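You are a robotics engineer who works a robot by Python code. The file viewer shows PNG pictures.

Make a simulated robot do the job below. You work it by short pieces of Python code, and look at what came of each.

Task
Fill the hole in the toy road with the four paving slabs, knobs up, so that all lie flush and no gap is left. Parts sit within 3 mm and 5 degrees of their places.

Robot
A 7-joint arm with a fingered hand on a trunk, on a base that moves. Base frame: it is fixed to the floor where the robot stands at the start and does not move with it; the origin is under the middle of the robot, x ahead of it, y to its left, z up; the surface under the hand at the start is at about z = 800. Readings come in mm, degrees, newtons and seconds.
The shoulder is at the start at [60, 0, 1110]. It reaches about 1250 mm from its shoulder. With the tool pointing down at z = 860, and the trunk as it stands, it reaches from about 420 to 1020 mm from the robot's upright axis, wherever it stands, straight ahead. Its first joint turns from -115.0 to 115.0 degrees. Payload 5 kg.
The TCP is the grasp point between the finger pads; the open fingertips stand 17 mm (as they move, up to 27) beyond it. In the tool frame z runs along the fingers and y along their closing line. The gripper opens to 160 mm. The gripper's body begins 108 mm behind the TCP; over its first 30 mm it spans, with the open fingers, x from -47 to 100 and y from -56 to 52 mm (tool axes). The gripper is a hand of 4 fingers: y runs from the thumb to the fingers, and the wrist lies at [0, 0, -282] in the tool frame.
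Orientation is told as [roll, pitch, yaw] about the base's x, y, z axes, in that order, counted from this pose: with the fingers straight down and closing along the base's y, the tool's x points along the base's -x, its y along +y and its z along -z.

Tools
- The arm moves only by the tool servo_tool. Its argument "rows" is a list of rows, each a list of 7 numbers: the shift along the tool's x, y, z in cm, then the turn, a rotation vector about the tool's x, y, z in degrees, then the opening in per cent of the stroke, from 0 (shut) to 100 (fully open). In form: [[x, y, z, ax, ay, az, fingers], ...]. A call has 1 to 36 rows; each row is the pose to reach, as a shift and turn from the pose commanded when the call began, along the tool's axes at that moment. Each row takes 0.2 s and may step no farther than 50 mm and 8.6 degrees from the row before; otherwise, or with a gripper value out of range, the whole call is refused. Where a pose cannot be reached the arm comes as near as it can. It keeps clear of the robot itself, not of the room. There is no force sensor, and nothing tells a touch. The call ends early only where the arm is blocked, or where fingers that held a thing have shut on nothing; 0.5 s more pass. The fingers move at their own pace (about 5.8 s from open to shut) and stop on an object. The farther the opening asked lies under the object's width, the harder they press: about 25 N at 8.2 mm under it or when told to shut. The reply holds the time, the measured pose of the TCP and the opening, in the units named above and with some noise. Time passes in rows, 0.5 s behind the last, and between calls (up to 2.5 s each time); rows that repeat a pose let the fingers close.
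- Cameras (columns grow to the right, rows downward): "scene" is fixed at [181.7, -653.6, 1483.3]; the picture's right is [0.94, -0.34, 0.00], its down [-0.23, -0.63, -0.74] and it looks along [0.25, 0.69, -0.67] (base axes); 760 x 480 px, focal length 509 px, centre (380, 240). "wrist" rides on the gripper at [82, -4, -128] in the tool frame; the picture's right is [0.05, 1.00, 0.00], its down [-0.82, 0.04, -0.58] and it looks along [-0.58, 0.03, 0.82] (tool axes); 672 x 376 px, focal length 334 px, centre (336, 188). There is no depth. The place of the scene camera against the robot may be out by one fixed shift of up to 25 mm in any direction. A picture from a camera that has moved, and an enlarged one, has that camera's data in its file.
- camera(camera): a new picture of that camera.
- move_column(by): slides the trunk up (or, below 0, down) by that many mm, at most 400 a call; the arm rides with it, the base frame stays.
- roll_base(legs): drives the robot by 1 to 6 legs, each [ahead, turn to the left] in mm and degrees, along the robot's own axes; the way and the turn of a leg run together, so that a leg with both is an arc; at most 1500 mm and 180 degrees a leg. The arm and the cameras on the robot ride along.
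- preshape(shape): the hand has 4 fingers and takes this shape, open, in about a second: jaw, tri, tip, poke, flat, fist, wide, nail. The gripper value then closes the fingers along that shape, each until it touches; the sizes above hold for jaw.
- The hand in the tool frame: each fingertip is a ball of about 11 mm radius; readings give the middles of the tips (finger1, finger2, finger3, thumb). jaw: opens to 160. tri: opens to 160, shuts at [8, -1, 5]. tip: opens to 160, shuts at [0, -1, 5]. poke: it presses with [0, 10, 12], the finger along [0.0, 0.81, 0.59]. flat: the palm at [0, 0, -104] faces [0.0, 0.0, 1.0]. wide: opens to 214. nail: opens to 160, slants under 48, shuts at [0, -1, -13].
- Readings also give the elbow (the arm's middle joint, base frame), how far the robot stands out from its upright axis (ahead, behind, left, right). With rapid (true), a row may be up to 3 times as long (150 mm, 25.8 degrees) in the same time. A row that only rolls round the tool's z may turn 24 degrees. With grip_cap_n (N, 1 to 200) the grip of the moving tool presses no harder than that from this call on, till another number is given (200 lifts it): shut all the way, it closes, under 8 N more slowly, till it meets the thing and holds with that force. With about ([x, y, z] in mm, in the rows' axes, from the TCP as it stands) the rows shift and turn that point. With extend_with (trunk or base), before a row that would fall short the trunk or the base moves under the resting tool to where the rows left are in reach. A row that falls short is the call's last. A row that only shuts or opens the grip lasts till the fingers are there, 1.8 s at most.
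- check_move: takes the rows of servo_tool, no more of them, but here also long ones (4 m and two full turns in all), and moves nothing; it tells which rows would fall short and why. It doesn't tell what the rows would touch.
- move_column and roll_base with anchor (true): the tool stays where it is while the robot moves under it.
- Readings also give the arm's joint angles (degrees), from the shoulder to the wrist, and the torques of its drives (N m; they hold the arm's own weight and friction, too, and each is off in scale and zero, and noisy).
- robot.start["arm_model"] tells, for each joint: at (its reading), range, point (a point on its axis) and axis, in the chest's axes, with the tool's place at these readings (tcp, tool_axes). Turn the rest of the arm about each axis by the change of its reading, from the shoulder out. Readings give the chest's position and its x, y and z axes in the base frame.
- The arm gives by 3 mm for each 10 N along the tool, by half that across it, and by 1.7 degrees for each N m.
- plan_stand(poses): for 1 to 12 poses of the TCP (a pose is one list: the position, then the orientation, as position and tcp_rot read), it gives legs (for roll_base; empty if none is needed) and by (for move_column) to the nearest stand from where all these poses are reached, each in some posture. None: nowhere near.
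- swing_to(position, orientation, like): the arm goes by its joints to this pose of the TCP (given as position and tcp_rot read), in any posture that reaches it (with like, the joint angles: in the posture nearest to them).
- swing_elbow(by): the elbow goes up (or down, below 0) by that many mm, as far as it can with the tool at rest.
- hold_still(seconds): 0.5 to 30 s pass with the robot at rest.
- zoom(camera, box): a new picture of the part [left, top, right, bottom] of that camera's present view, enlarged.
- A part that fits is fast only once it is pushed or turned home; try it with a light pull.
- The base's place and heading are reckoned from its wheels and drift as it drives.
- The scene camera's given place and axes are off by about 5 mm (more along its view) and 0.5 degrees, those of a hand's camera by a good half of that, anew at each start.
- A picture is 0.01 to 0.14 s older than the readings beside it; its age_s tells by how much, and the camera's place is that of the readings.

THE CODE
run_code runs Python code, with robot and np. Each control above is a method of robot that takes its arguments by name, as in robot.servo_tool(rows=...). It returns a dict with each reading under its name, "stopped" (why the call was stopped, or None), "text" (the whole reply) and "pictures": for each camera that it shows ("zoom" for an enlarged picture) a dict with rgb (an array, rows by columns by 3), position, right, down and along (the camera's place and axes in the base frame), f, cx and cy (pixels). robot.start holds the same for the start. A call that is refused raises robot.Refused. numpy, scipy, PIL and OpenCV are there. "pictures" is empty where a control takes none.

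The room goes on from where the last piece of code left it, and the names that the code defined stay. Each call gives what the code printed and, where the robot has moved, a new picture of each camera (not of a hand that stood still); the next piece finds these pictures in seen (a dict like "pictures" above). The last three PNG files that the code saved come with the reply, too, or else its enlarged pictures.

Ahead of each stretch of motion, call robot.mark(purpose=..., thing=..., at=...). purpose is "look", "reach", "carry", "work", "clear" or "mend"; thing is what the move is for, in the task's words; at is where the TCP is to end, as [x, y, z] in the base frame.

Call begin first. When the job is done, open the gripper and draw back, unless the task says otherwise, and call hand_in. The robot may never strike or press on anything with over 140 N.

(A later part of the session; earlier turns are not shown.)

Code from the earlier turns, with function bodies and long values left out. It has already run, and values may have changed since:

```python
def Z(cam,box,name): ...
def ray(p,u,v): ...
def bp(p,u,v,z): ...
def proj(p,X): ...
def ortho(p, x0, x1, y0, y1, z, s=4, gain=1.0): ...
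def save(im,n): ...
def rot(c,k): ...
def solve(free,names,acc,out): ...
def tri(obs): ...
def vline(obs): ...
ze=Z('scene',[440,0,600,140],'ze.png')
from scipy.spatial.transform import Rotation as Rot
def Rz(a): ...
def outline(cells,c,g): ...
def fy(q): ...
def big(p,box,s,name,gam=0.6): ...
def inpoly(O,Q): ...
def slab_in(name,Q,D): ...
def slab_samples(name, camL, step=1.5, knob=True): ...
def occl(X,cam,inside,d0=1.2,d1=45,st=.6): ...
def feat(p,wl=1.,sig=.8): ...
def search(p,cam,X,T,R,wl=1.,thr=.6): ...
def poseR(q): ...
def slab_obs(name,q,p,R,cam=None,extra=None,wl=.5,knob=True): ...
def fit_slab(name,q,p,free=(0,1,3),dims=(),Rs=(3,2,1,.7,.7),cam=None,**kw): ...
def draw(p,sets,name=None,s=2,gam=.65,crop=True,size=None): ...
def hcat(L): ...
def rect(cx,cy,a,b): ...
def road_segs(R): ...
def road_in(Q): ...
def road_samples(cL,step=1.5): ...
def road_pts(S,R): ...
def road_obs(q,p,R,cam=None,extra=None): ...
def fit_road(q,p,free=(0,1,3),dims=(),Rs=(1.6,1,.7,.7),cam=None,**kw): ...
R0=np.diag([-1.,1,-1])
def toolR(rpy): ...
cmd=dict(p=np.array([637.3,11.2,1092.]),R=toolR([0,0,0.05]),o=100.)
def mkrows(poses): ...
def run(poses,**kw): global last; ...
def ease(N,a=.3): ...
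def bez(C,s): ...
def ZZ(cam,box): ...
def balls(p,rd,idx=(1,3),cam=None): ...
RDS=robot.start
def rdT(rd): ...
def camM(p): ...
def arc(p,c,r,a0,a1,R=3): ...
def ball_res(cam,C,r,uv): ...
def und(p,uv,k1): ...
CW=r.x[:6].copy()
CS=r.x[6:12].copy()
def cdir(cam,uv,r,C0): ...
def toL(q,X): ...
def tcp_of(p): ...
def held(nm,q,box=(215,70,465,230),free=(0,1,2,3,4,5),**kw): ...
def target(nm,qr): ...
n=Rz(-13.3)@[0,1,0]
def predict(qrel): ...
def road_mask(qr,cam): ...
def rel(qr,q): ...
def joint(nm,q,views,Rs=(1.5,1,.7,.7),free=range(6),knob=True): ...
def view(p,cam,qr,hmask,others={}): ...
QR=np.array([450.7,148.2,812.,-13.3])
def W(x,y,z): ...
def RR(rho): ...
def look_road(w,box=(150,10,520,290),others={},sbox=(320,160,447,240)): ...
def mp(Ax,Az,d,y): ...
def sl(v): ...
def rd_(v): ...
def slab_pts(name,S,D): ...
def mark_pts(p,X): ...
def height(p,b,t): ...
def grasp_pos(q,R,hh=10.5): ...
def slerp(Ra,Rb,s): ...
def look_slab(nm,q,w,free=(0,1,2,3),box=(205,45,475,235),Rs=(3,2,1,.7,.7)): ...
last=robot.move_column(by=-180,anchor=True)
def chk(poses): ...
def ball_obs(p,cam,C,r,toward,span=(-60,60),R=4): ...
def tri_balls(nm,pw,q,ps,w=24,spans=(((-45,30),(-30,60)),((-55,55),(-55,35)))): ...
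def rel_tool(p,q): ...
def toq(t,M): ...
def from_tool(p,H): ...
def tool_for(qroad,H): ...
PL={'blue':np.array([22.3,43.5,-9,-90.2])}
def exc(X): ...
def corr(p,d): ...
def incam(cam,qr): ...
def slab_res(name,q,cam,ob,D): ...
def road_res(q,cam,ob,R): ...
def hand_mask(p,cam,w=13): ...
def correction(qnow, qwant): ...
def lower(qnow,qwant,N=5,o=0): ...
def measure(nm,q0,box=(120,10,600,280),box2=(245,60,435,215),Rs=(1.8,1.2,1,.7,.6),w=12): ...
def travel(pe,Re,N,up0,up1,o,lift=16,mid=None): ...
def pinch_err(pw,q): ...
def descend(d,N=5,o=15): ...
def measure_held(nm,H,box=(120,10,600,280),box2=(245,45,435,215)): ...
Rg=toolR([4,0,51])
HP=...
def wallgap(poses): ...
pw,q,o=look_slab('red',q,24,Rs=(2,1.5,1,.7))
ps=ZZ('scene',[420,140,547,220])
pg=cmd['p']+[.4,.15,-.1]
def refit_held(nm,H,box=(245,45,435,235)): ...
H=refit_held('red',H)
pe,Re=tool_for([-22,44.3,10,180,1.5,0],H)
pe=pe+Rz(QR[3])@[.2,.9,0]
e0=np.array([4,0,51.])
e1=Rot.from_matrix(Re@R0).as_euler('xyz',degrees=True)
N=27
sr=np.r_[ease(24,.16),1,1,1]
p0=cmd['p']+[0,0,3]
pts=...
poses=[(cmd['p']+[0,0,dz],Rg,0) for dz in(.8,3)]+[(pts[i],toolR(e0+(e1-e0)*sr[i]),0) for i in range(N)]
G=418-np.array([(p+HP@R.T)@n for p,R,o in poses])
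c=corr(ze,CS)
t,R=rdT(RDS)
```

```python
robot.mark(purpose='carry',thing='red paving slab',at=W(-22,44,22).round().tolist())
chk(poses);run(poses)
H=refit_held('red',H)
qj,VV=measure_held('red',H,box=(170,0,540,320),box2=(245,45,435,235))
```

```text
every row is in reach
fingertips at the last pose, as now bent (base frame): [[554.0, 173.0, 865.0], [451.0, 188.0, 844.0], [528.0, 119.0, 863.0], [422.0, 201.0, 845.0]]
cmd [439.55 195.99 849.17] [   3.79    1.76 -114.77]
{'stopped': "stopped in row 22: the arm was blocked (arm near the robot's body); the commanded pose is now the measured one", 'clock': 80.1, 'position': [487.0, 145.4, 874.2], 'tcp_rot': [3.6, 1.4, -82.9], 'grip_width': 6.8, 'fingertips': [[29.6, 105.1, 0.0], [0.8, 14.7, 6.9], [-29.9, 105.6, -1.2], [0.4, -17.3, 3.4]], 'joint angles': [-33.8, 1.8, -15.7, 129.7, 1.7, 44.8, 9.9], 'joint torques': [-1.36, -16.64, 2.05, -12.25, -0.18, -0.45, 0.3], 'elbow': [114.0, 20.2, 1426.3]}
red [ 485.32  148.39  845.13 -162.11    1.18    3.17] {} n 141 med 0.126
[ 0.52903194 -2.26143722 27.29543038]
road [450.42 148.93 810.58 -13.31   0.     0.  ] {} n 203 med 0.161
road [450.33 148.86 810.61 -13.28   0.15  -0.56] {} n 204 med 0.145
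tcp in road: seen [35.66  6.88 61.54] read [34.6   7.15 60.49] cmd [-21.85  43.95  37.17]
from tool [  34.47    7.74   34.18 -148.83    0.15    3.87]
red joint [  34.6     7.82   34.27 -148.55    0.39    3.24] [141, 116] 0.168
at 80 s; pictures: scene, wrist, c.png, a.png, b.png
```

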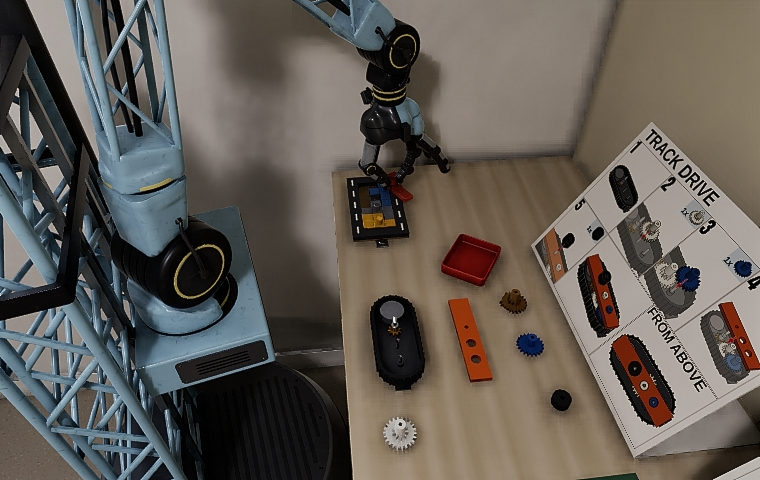

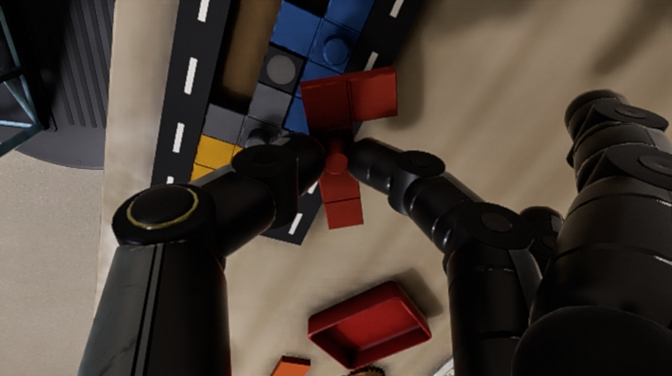

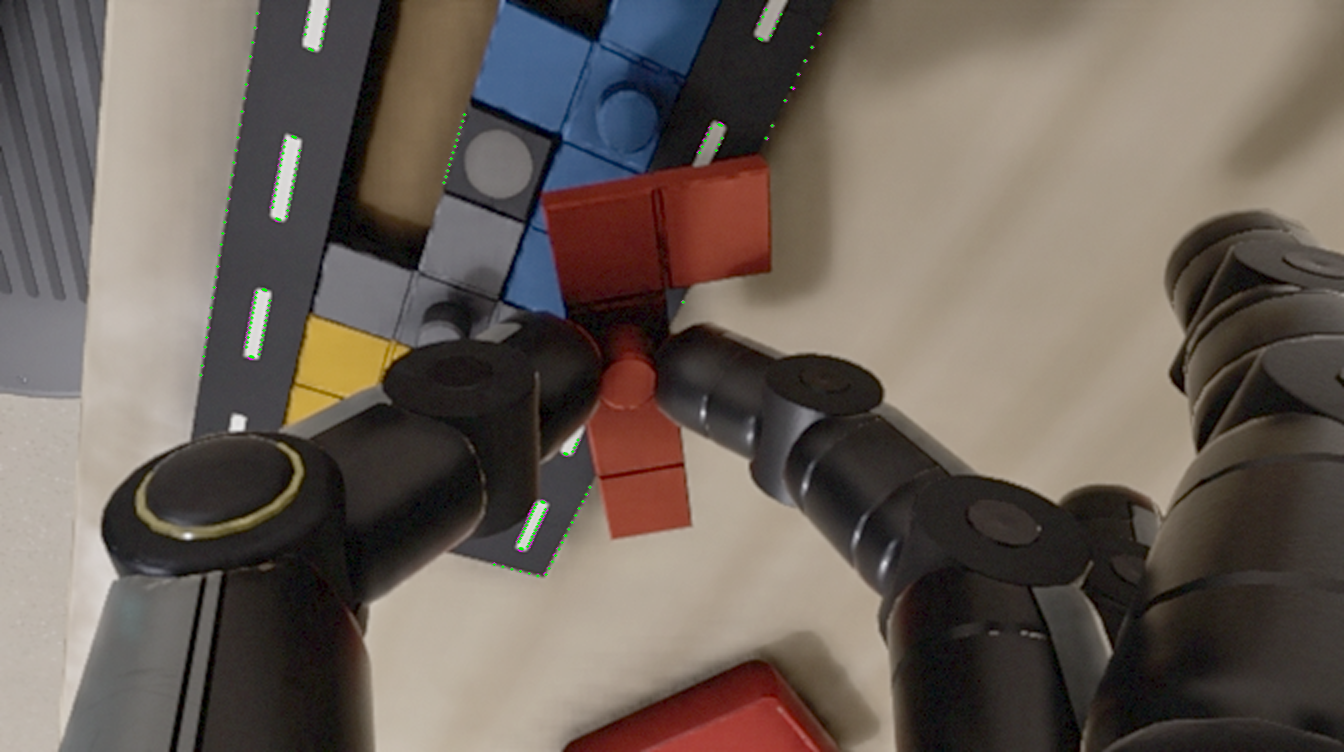

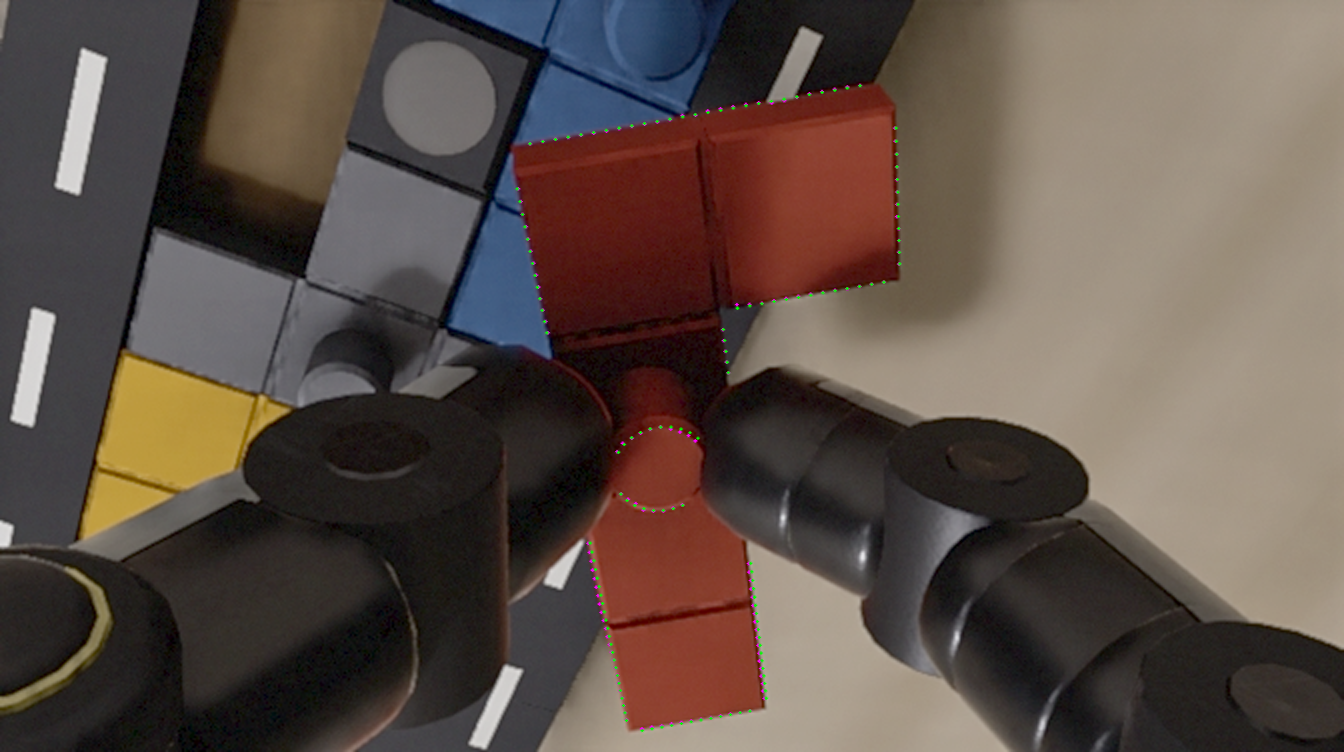

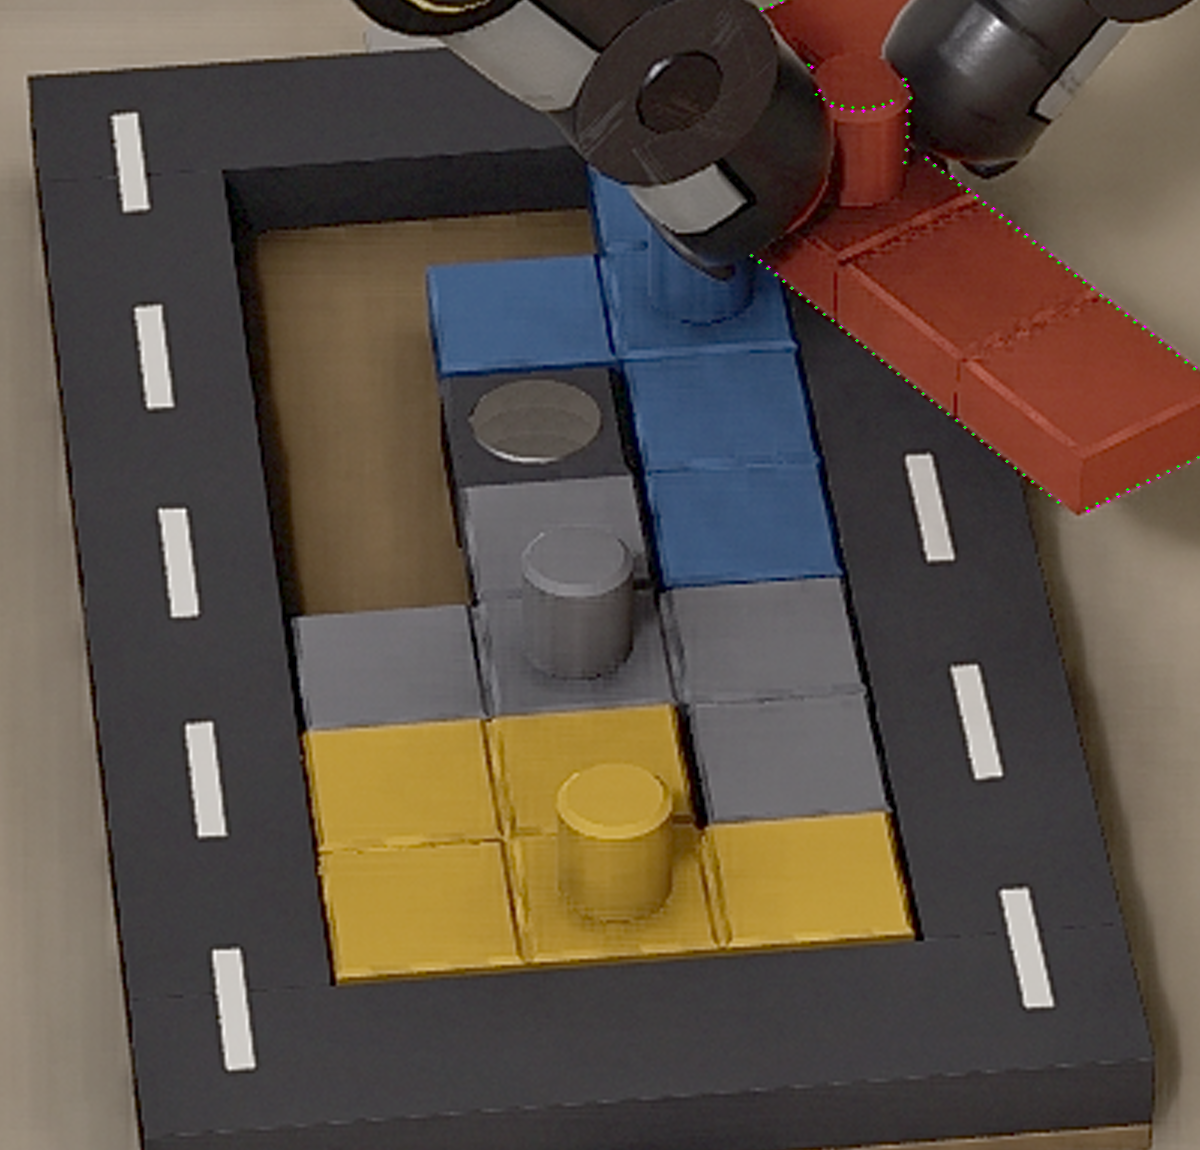

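```python
print(last['text'])
p=ZZ('scene',[0,0,380,330]);draw(p,[],'a.png',crop=False);
```

```text
clock: 80.1
position: [487.0, 145.4, 874.2]
tcp_rot: [3.6, 1.4, -82.9]
grip_width: 6.8
shape: tip
fingertips: [[29.6, 105.1, 0.0], [0.8, 14.7, 6.9], [-29.9, 105.6, -1.2], [0.4, -17.3, 3.4]]
joint angles: [-33.8, 1.8, -15.7, 129.7, 1.7, 44.8, 9.9]
joint torques: [-1.36, -16.64, 2.05, -12.25, -0.18, -0.45, 0.3]
elbow: [114.0, 20.2, 1426.3]
joints allow a turn about the tool's z of: [100.0, -180.0]
trunk travel left (down, up): [-285.0, 705.0]
robot x, y, heading: [3.8, -0.3, 0.2]
stands out: [610.0, 310.0, 350.0, 350.0]
chest position: [0.5, 0.4, 929.7]
chest axes: [[1.0, 0.0, 0.0005], [0.0, 1.0, -0.0004], [-0.0005, 0.0004, 1.0]]
stopped in row 22: the arm was blocked (arm near the robot's body); the commanded pose is now the measured one
at 80 s; pictures: a.png
```

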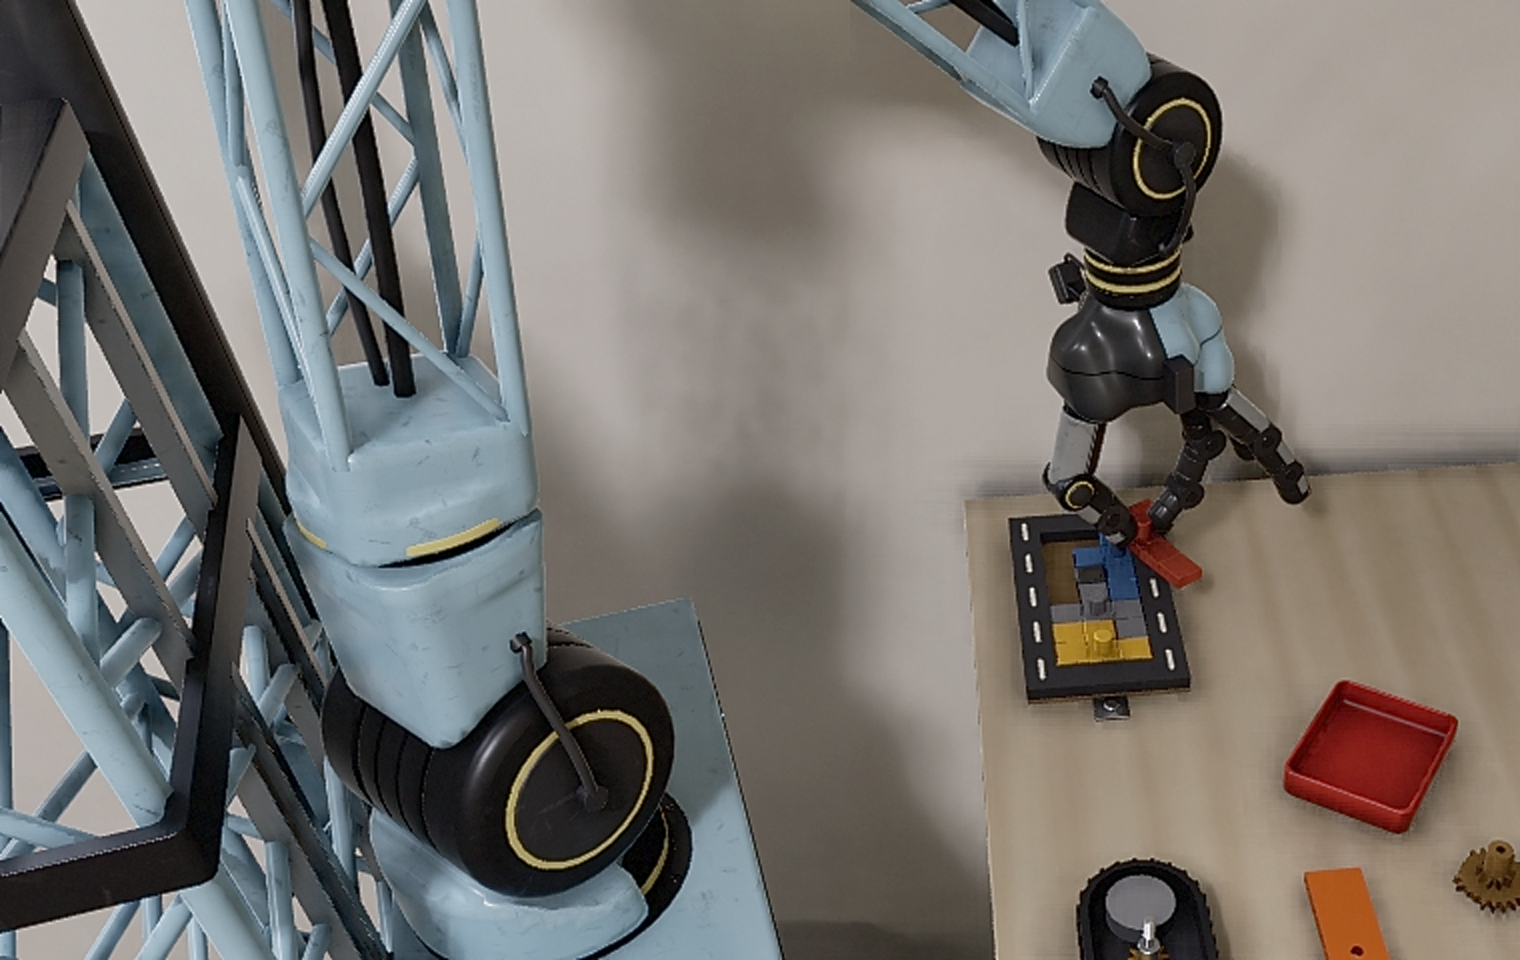

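```python
last=robot.move_column(by=150,anchor=True);print(last['text'])
H=refit_held('red',H)
qj,VV=measure_held('red',H,box=(170,0,540,320),box2=(245,45,435,235))
```

```text
clock: 82.8
position: [487.5, 145.8, 874.0]
tcp_rot: [3.6, 1.4, -82.9]
grip_width: 6.8
shape: tip
fingertips: [[29.6, 105.1, 0.0], [0.8, 14.7, 6.9], [-29.9, 105.6, -1.2], [0.4, -17.3, 3.4]]
joint angles: [-29.9, 16.9, -12.7, 136.3, 10.9, 23.8, 0.8]
joint torques: [-1.71, -23.88, 1.14, -8.06, -0.15, -0.24, 0.32]
elbow: [225.5, 83.6, 1542.9]
trunk travel left (down, up): [-435.0, 555.0]
robot x, y, heading: [3.8, -0.3, 0.2]
stands out: [611.0, 310.0, 350.0, 350.0]
chest position: [1.1, 0.1, 1078.5]
chest axes: [[1.0, 0.0, -0.0001], [0.0, 1.0, -0.0002], [0.0001, 0.0002, 1.0]]
red [ 485.31  148.73  846.09 -162.03    1.12    3.34] {} n 143 med 0.133
[ 0.60809307 -2.28558454 27.14526062]
road [449.97 149.08 812.21 -13.31   0.     0.  ] {} n 204 med 0.153
road [449.88 149.08 812.14 -13.27   0.07  -0.58] {} n 208 med 0.123
tcp in road: seen [36.16  7.01 60.79] read [34.57  7.47 61.3 ] cmd [-21.85  43.95  37.17]
from tool [  34.89    7.92   33.59 -148.76    0.12    4.06]
red joint [  34.73    8.2    34.04 -148.54    0.91    2.7 ] [142, 119] 0.085
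at 83 s; pictures: scene, wrist, c.png, a.png, b.png
```

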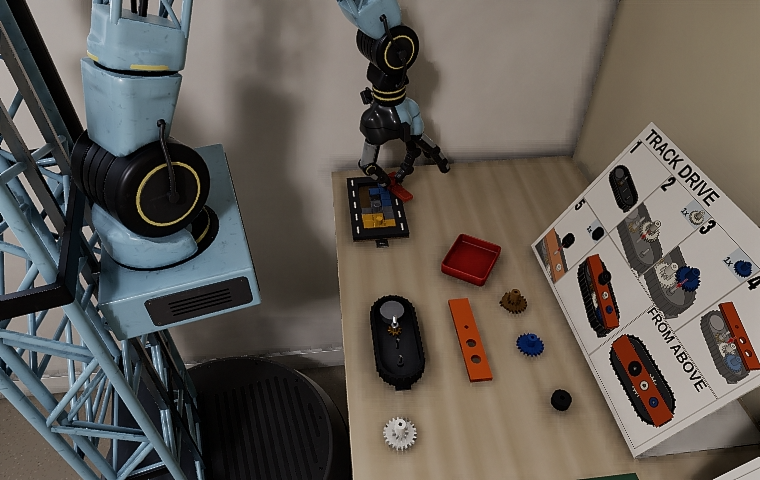

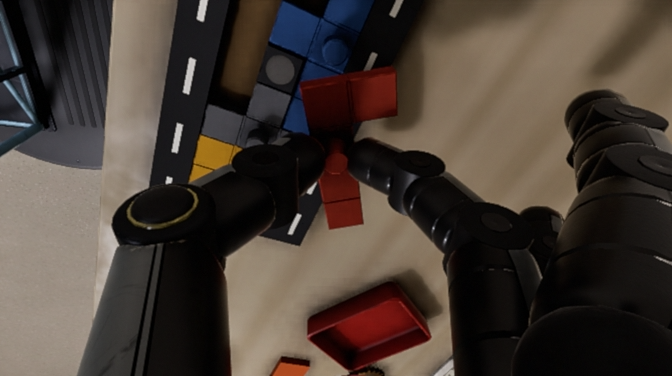

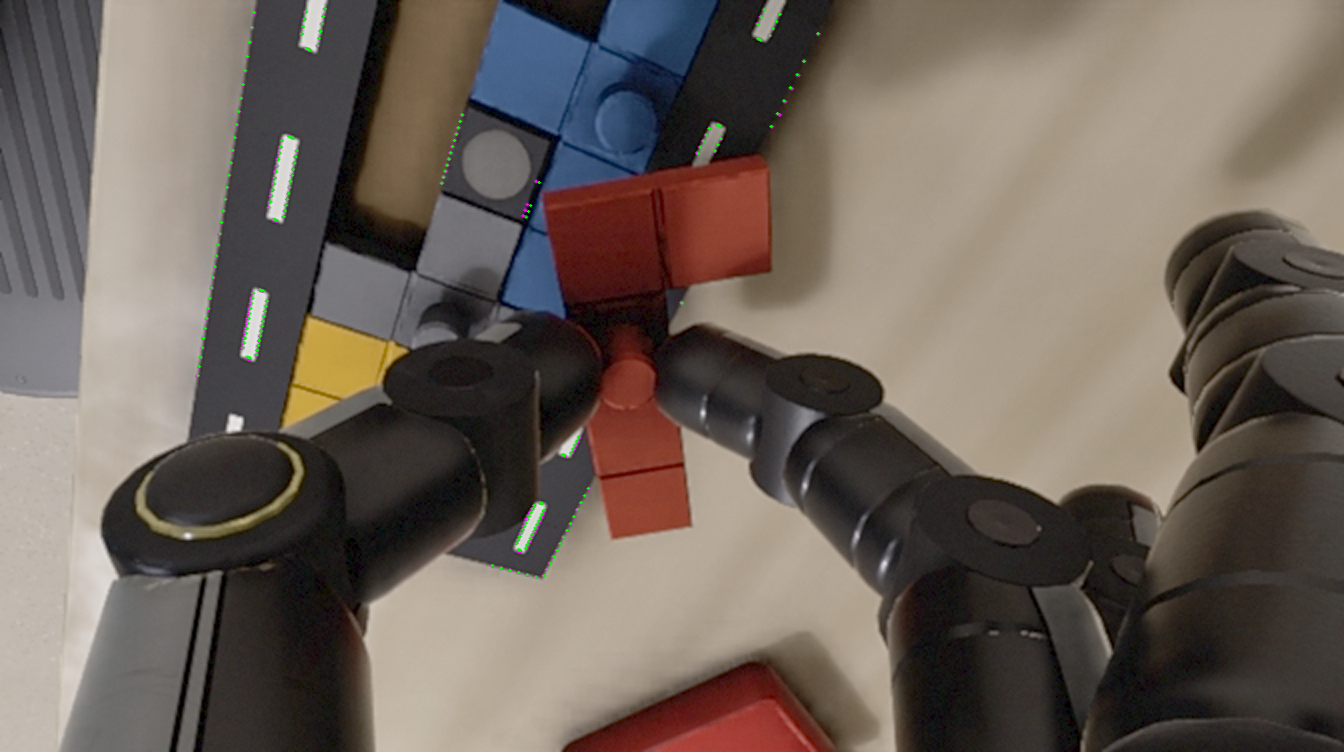

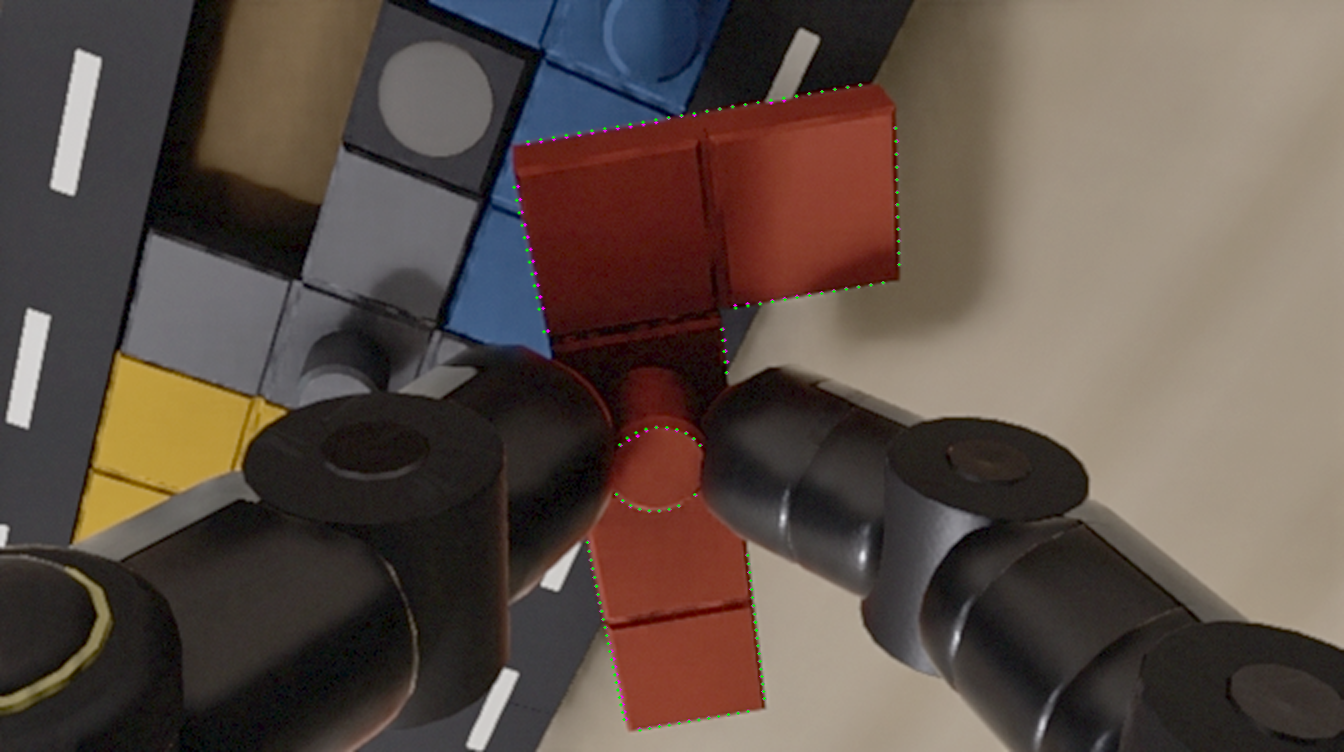

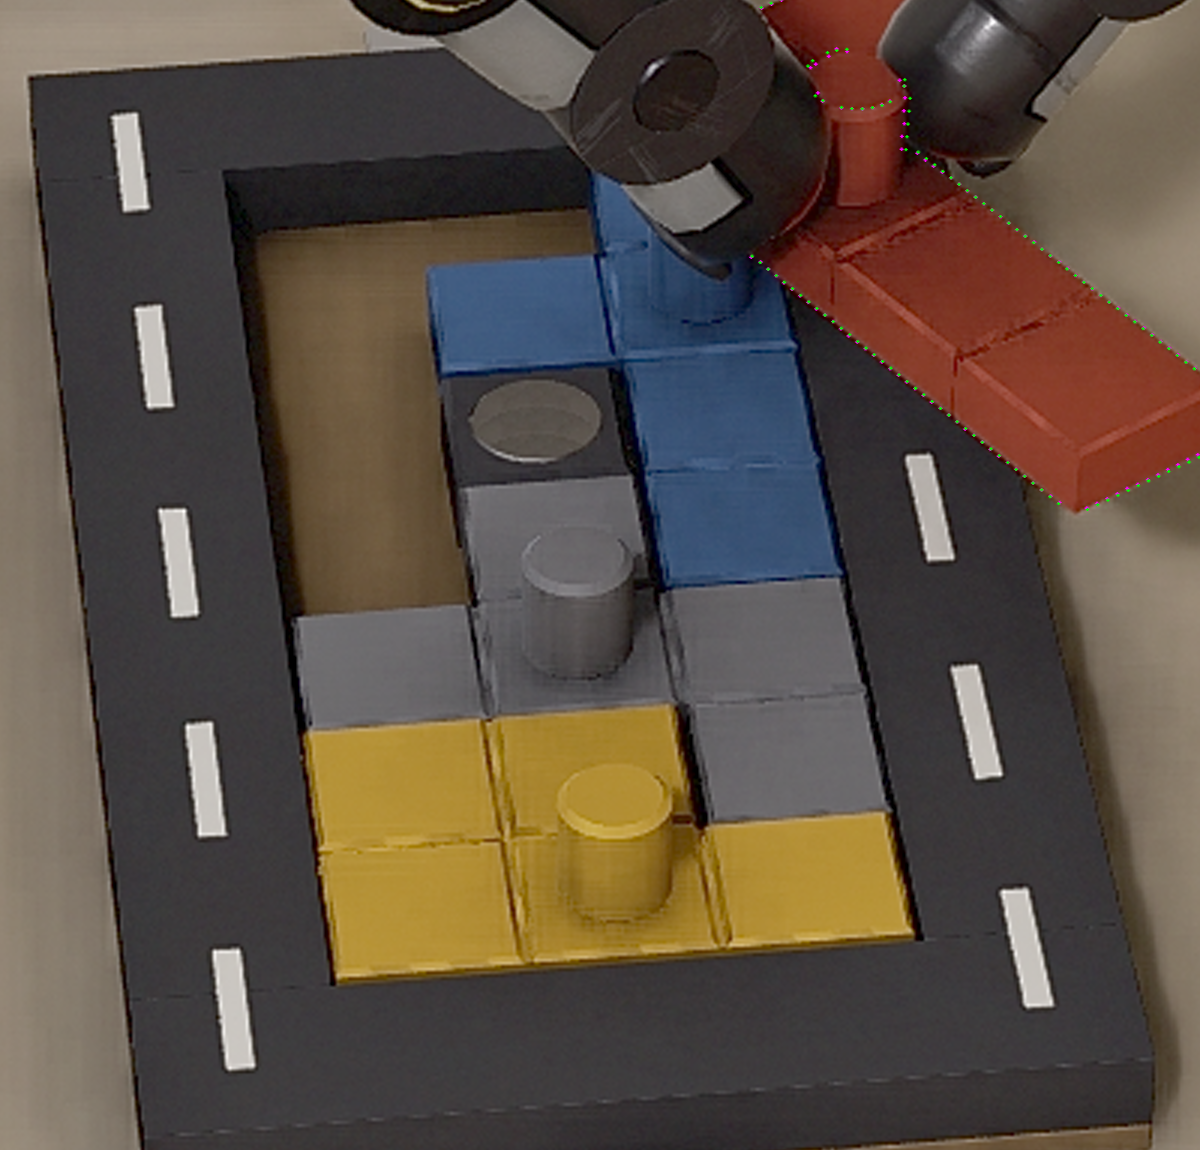

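```python
t,R=tcp_of(VV[0][0]);cmd.update(p=W(35.8,7.1,61),R=R)
pe,Re=correction(np.r_[qj[:4],.7,3.0],[-22,44.3,10,180,1.5,0])
N=9;p0=cmd['p'];Ra=cmd['R'];pts=bez([p0,pe+[0,0,26],pe+[0,0,20],pe],ease(N,.5));sr=np.r_[ease(7,.35),1,1]
poses=[(pts[i],slerp(Ra,Re,sr[i]),0) for i in range(N)];chk(poses);print(wallgap(poses));assert wallgap(poses)>15
run(poses);assert last['stopped'] is None
H=refit_held('red',H)
qj,VV=measure_held('red',H,box=(170,0,540,320),box2=(245,45,435,235))
```

```text
every row is in reach
fingertips at the last pose, as now bent (base frame): [[545.0, 178.0, 863.0], [452.0, 188.0, 845.0], [521.0, 123.0, 862.0], [423.0, 201.0, 845.0]]
16.9
cmd [438.53 195.38 848.97] [   5.85    1.21 -114.17]
{'stopped': None, 'clock': 86.0, 'position': [438.3, 193.3, 851.3], 'tcp_rot': [5.9, 1.4, -114.0], 'grip_width': 6.8, 'fingertips': [[29.6, 105.1, 0.0], [0.8, 14.7, 6.9], [-29.9, 105.6, -1.2], [0.4, -17.3, 3.4]], 'joint angles': [-32.6, 17.6, -3.2, 140.9, -10.0, 17.3, 63.1], 'joint torques': [-1.13, -23.25, 2.43, -6.61, -0.12, -0.34, 0.26], 'elbow': [219.8, 98.5, 1543.2]}
red [438.97 195.15 822.16 166.94   1.1   -1.1 ] {} n 145 med 0.104
[ 0.65304289 -2.30951359 27.01316601]
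road [451.06 148.8  811.55 -13.21   0.     0.  ] {} n 313 med 0.137
road [451.06 148.73 811.36 -13.21  -0.22  -0.18] {} n 312 med 0.114
tcp in road: seen [-22.93  41.11  38.1 ] read [-22.92  41.78  37.24] cmd [-22.69  43.12  36.97]
from tool [ -22.33   42.4    11.02 -179.85    1.49   -0.59]
red joint [ -22.14   42.4    11.01 -179.73    1.35   -1.29] [141, 120] 0.149
at 86 s; pictures: scene, wrist, c.png, a.png, b.png
```

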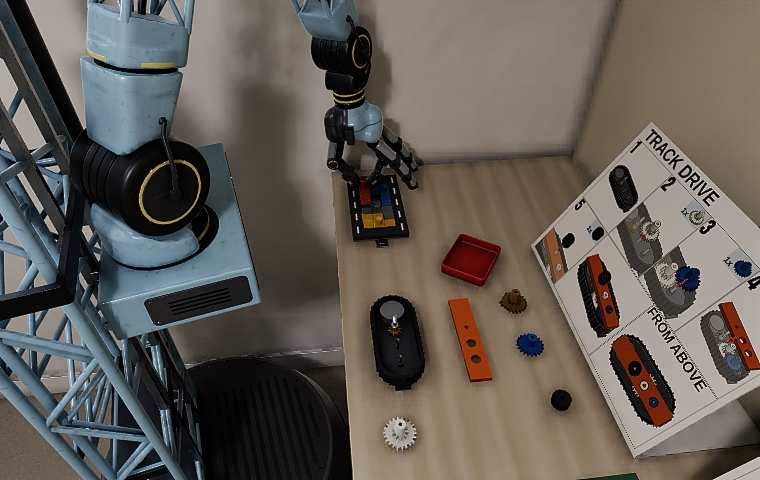

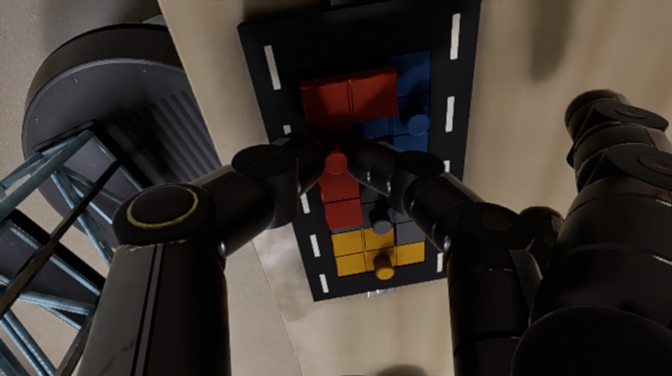

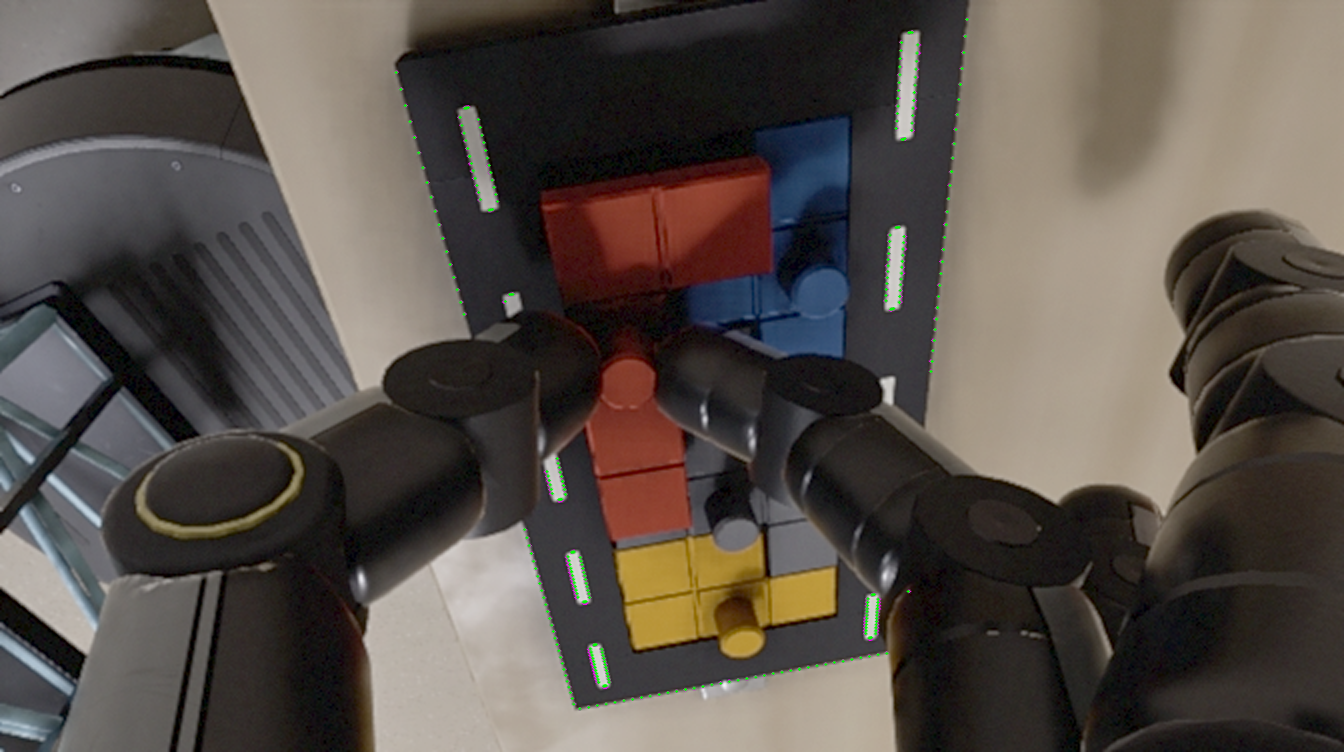

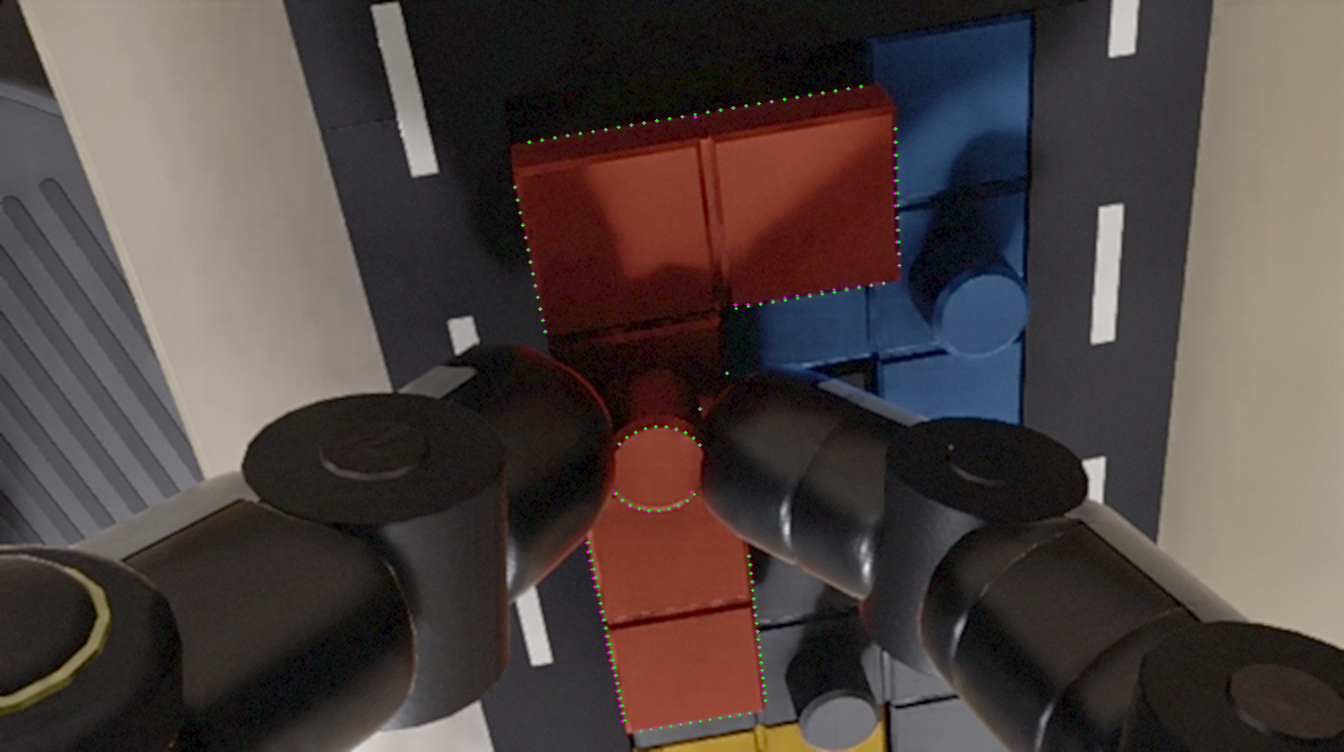

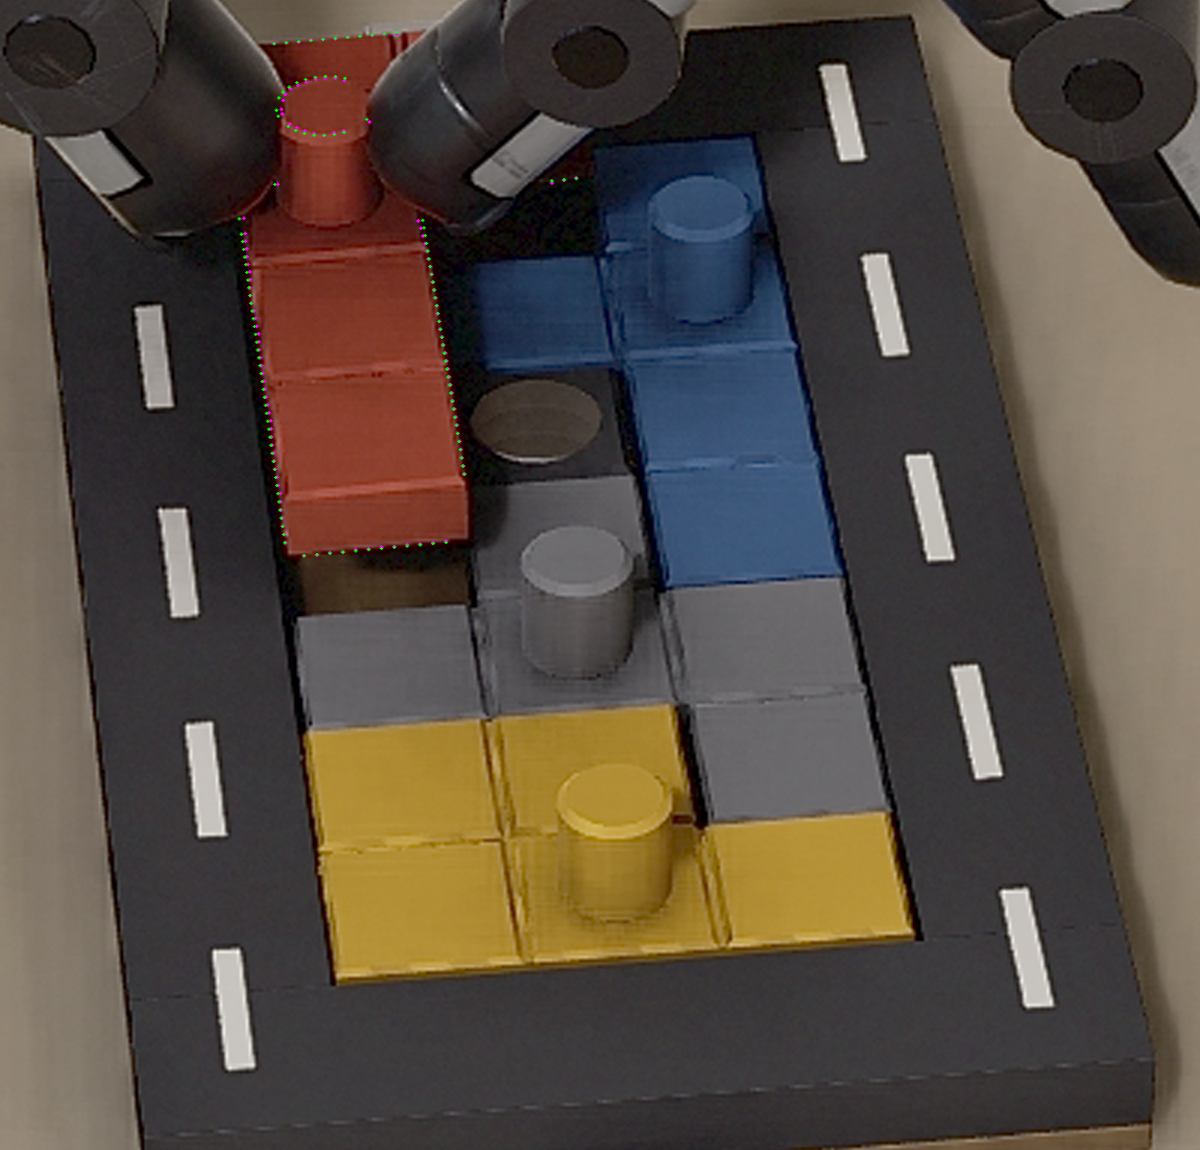

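```python
run(lower([-22.2,42.4,11,-179.8,1.4,-1.0],[-21.95,44.6,2.5,-180,1.5,-.3]))
qj,VV=measure_held('red',H,box=(170,0,540,320),box2=(245,45,435,235))
```

```text
cmd [439.59 197.35 840.48] [   5.13    1.17 -114.38]
{'stopped': None, 'clock': 87.3, 'position': [439.7, 195.7, 842.8], 'tcp_rot': [5.3, 1.2, -114.4], 'grip_width': 6.8, 'fingertips': [[29.6, 105.1, 0.0], [0.8, 14.7, 6.9], [-29.9, 105.6, -1.2], [0.4, -17.3, 3.4]], 'joint angles': [-32.3, 18.8, -2.8, 140.5, -9.3, 16.7, 63.0], 'joint torques': [-1.92, -23.04, 2.02, -6.93, -0.12, -0.35, 0.34], 'elbow': [233.2, 106.6, 1536.6]}
road [451.46 148.93 812.54 -13.25   0.     0.  ] {} n 323 med 0.136
road [451.49 148.98 812.46 -13.26  -0.23  -0.14] {} n 322 med 0.12
tcp in road: seen [-22.78  43.99  30.23] read [-22.33  45.02  30.46] cmd [-22.12  45.27  28.48]
from tool [-22.39  45.31   3.14 179.68   1.56  -0.14]
red joint [-22.22  45.33   3.25 179.76   1.48  -0.93] [141, 113] 0.149
at 87 s; pictures: scene, wrist, c.png, a.png, b.png
```

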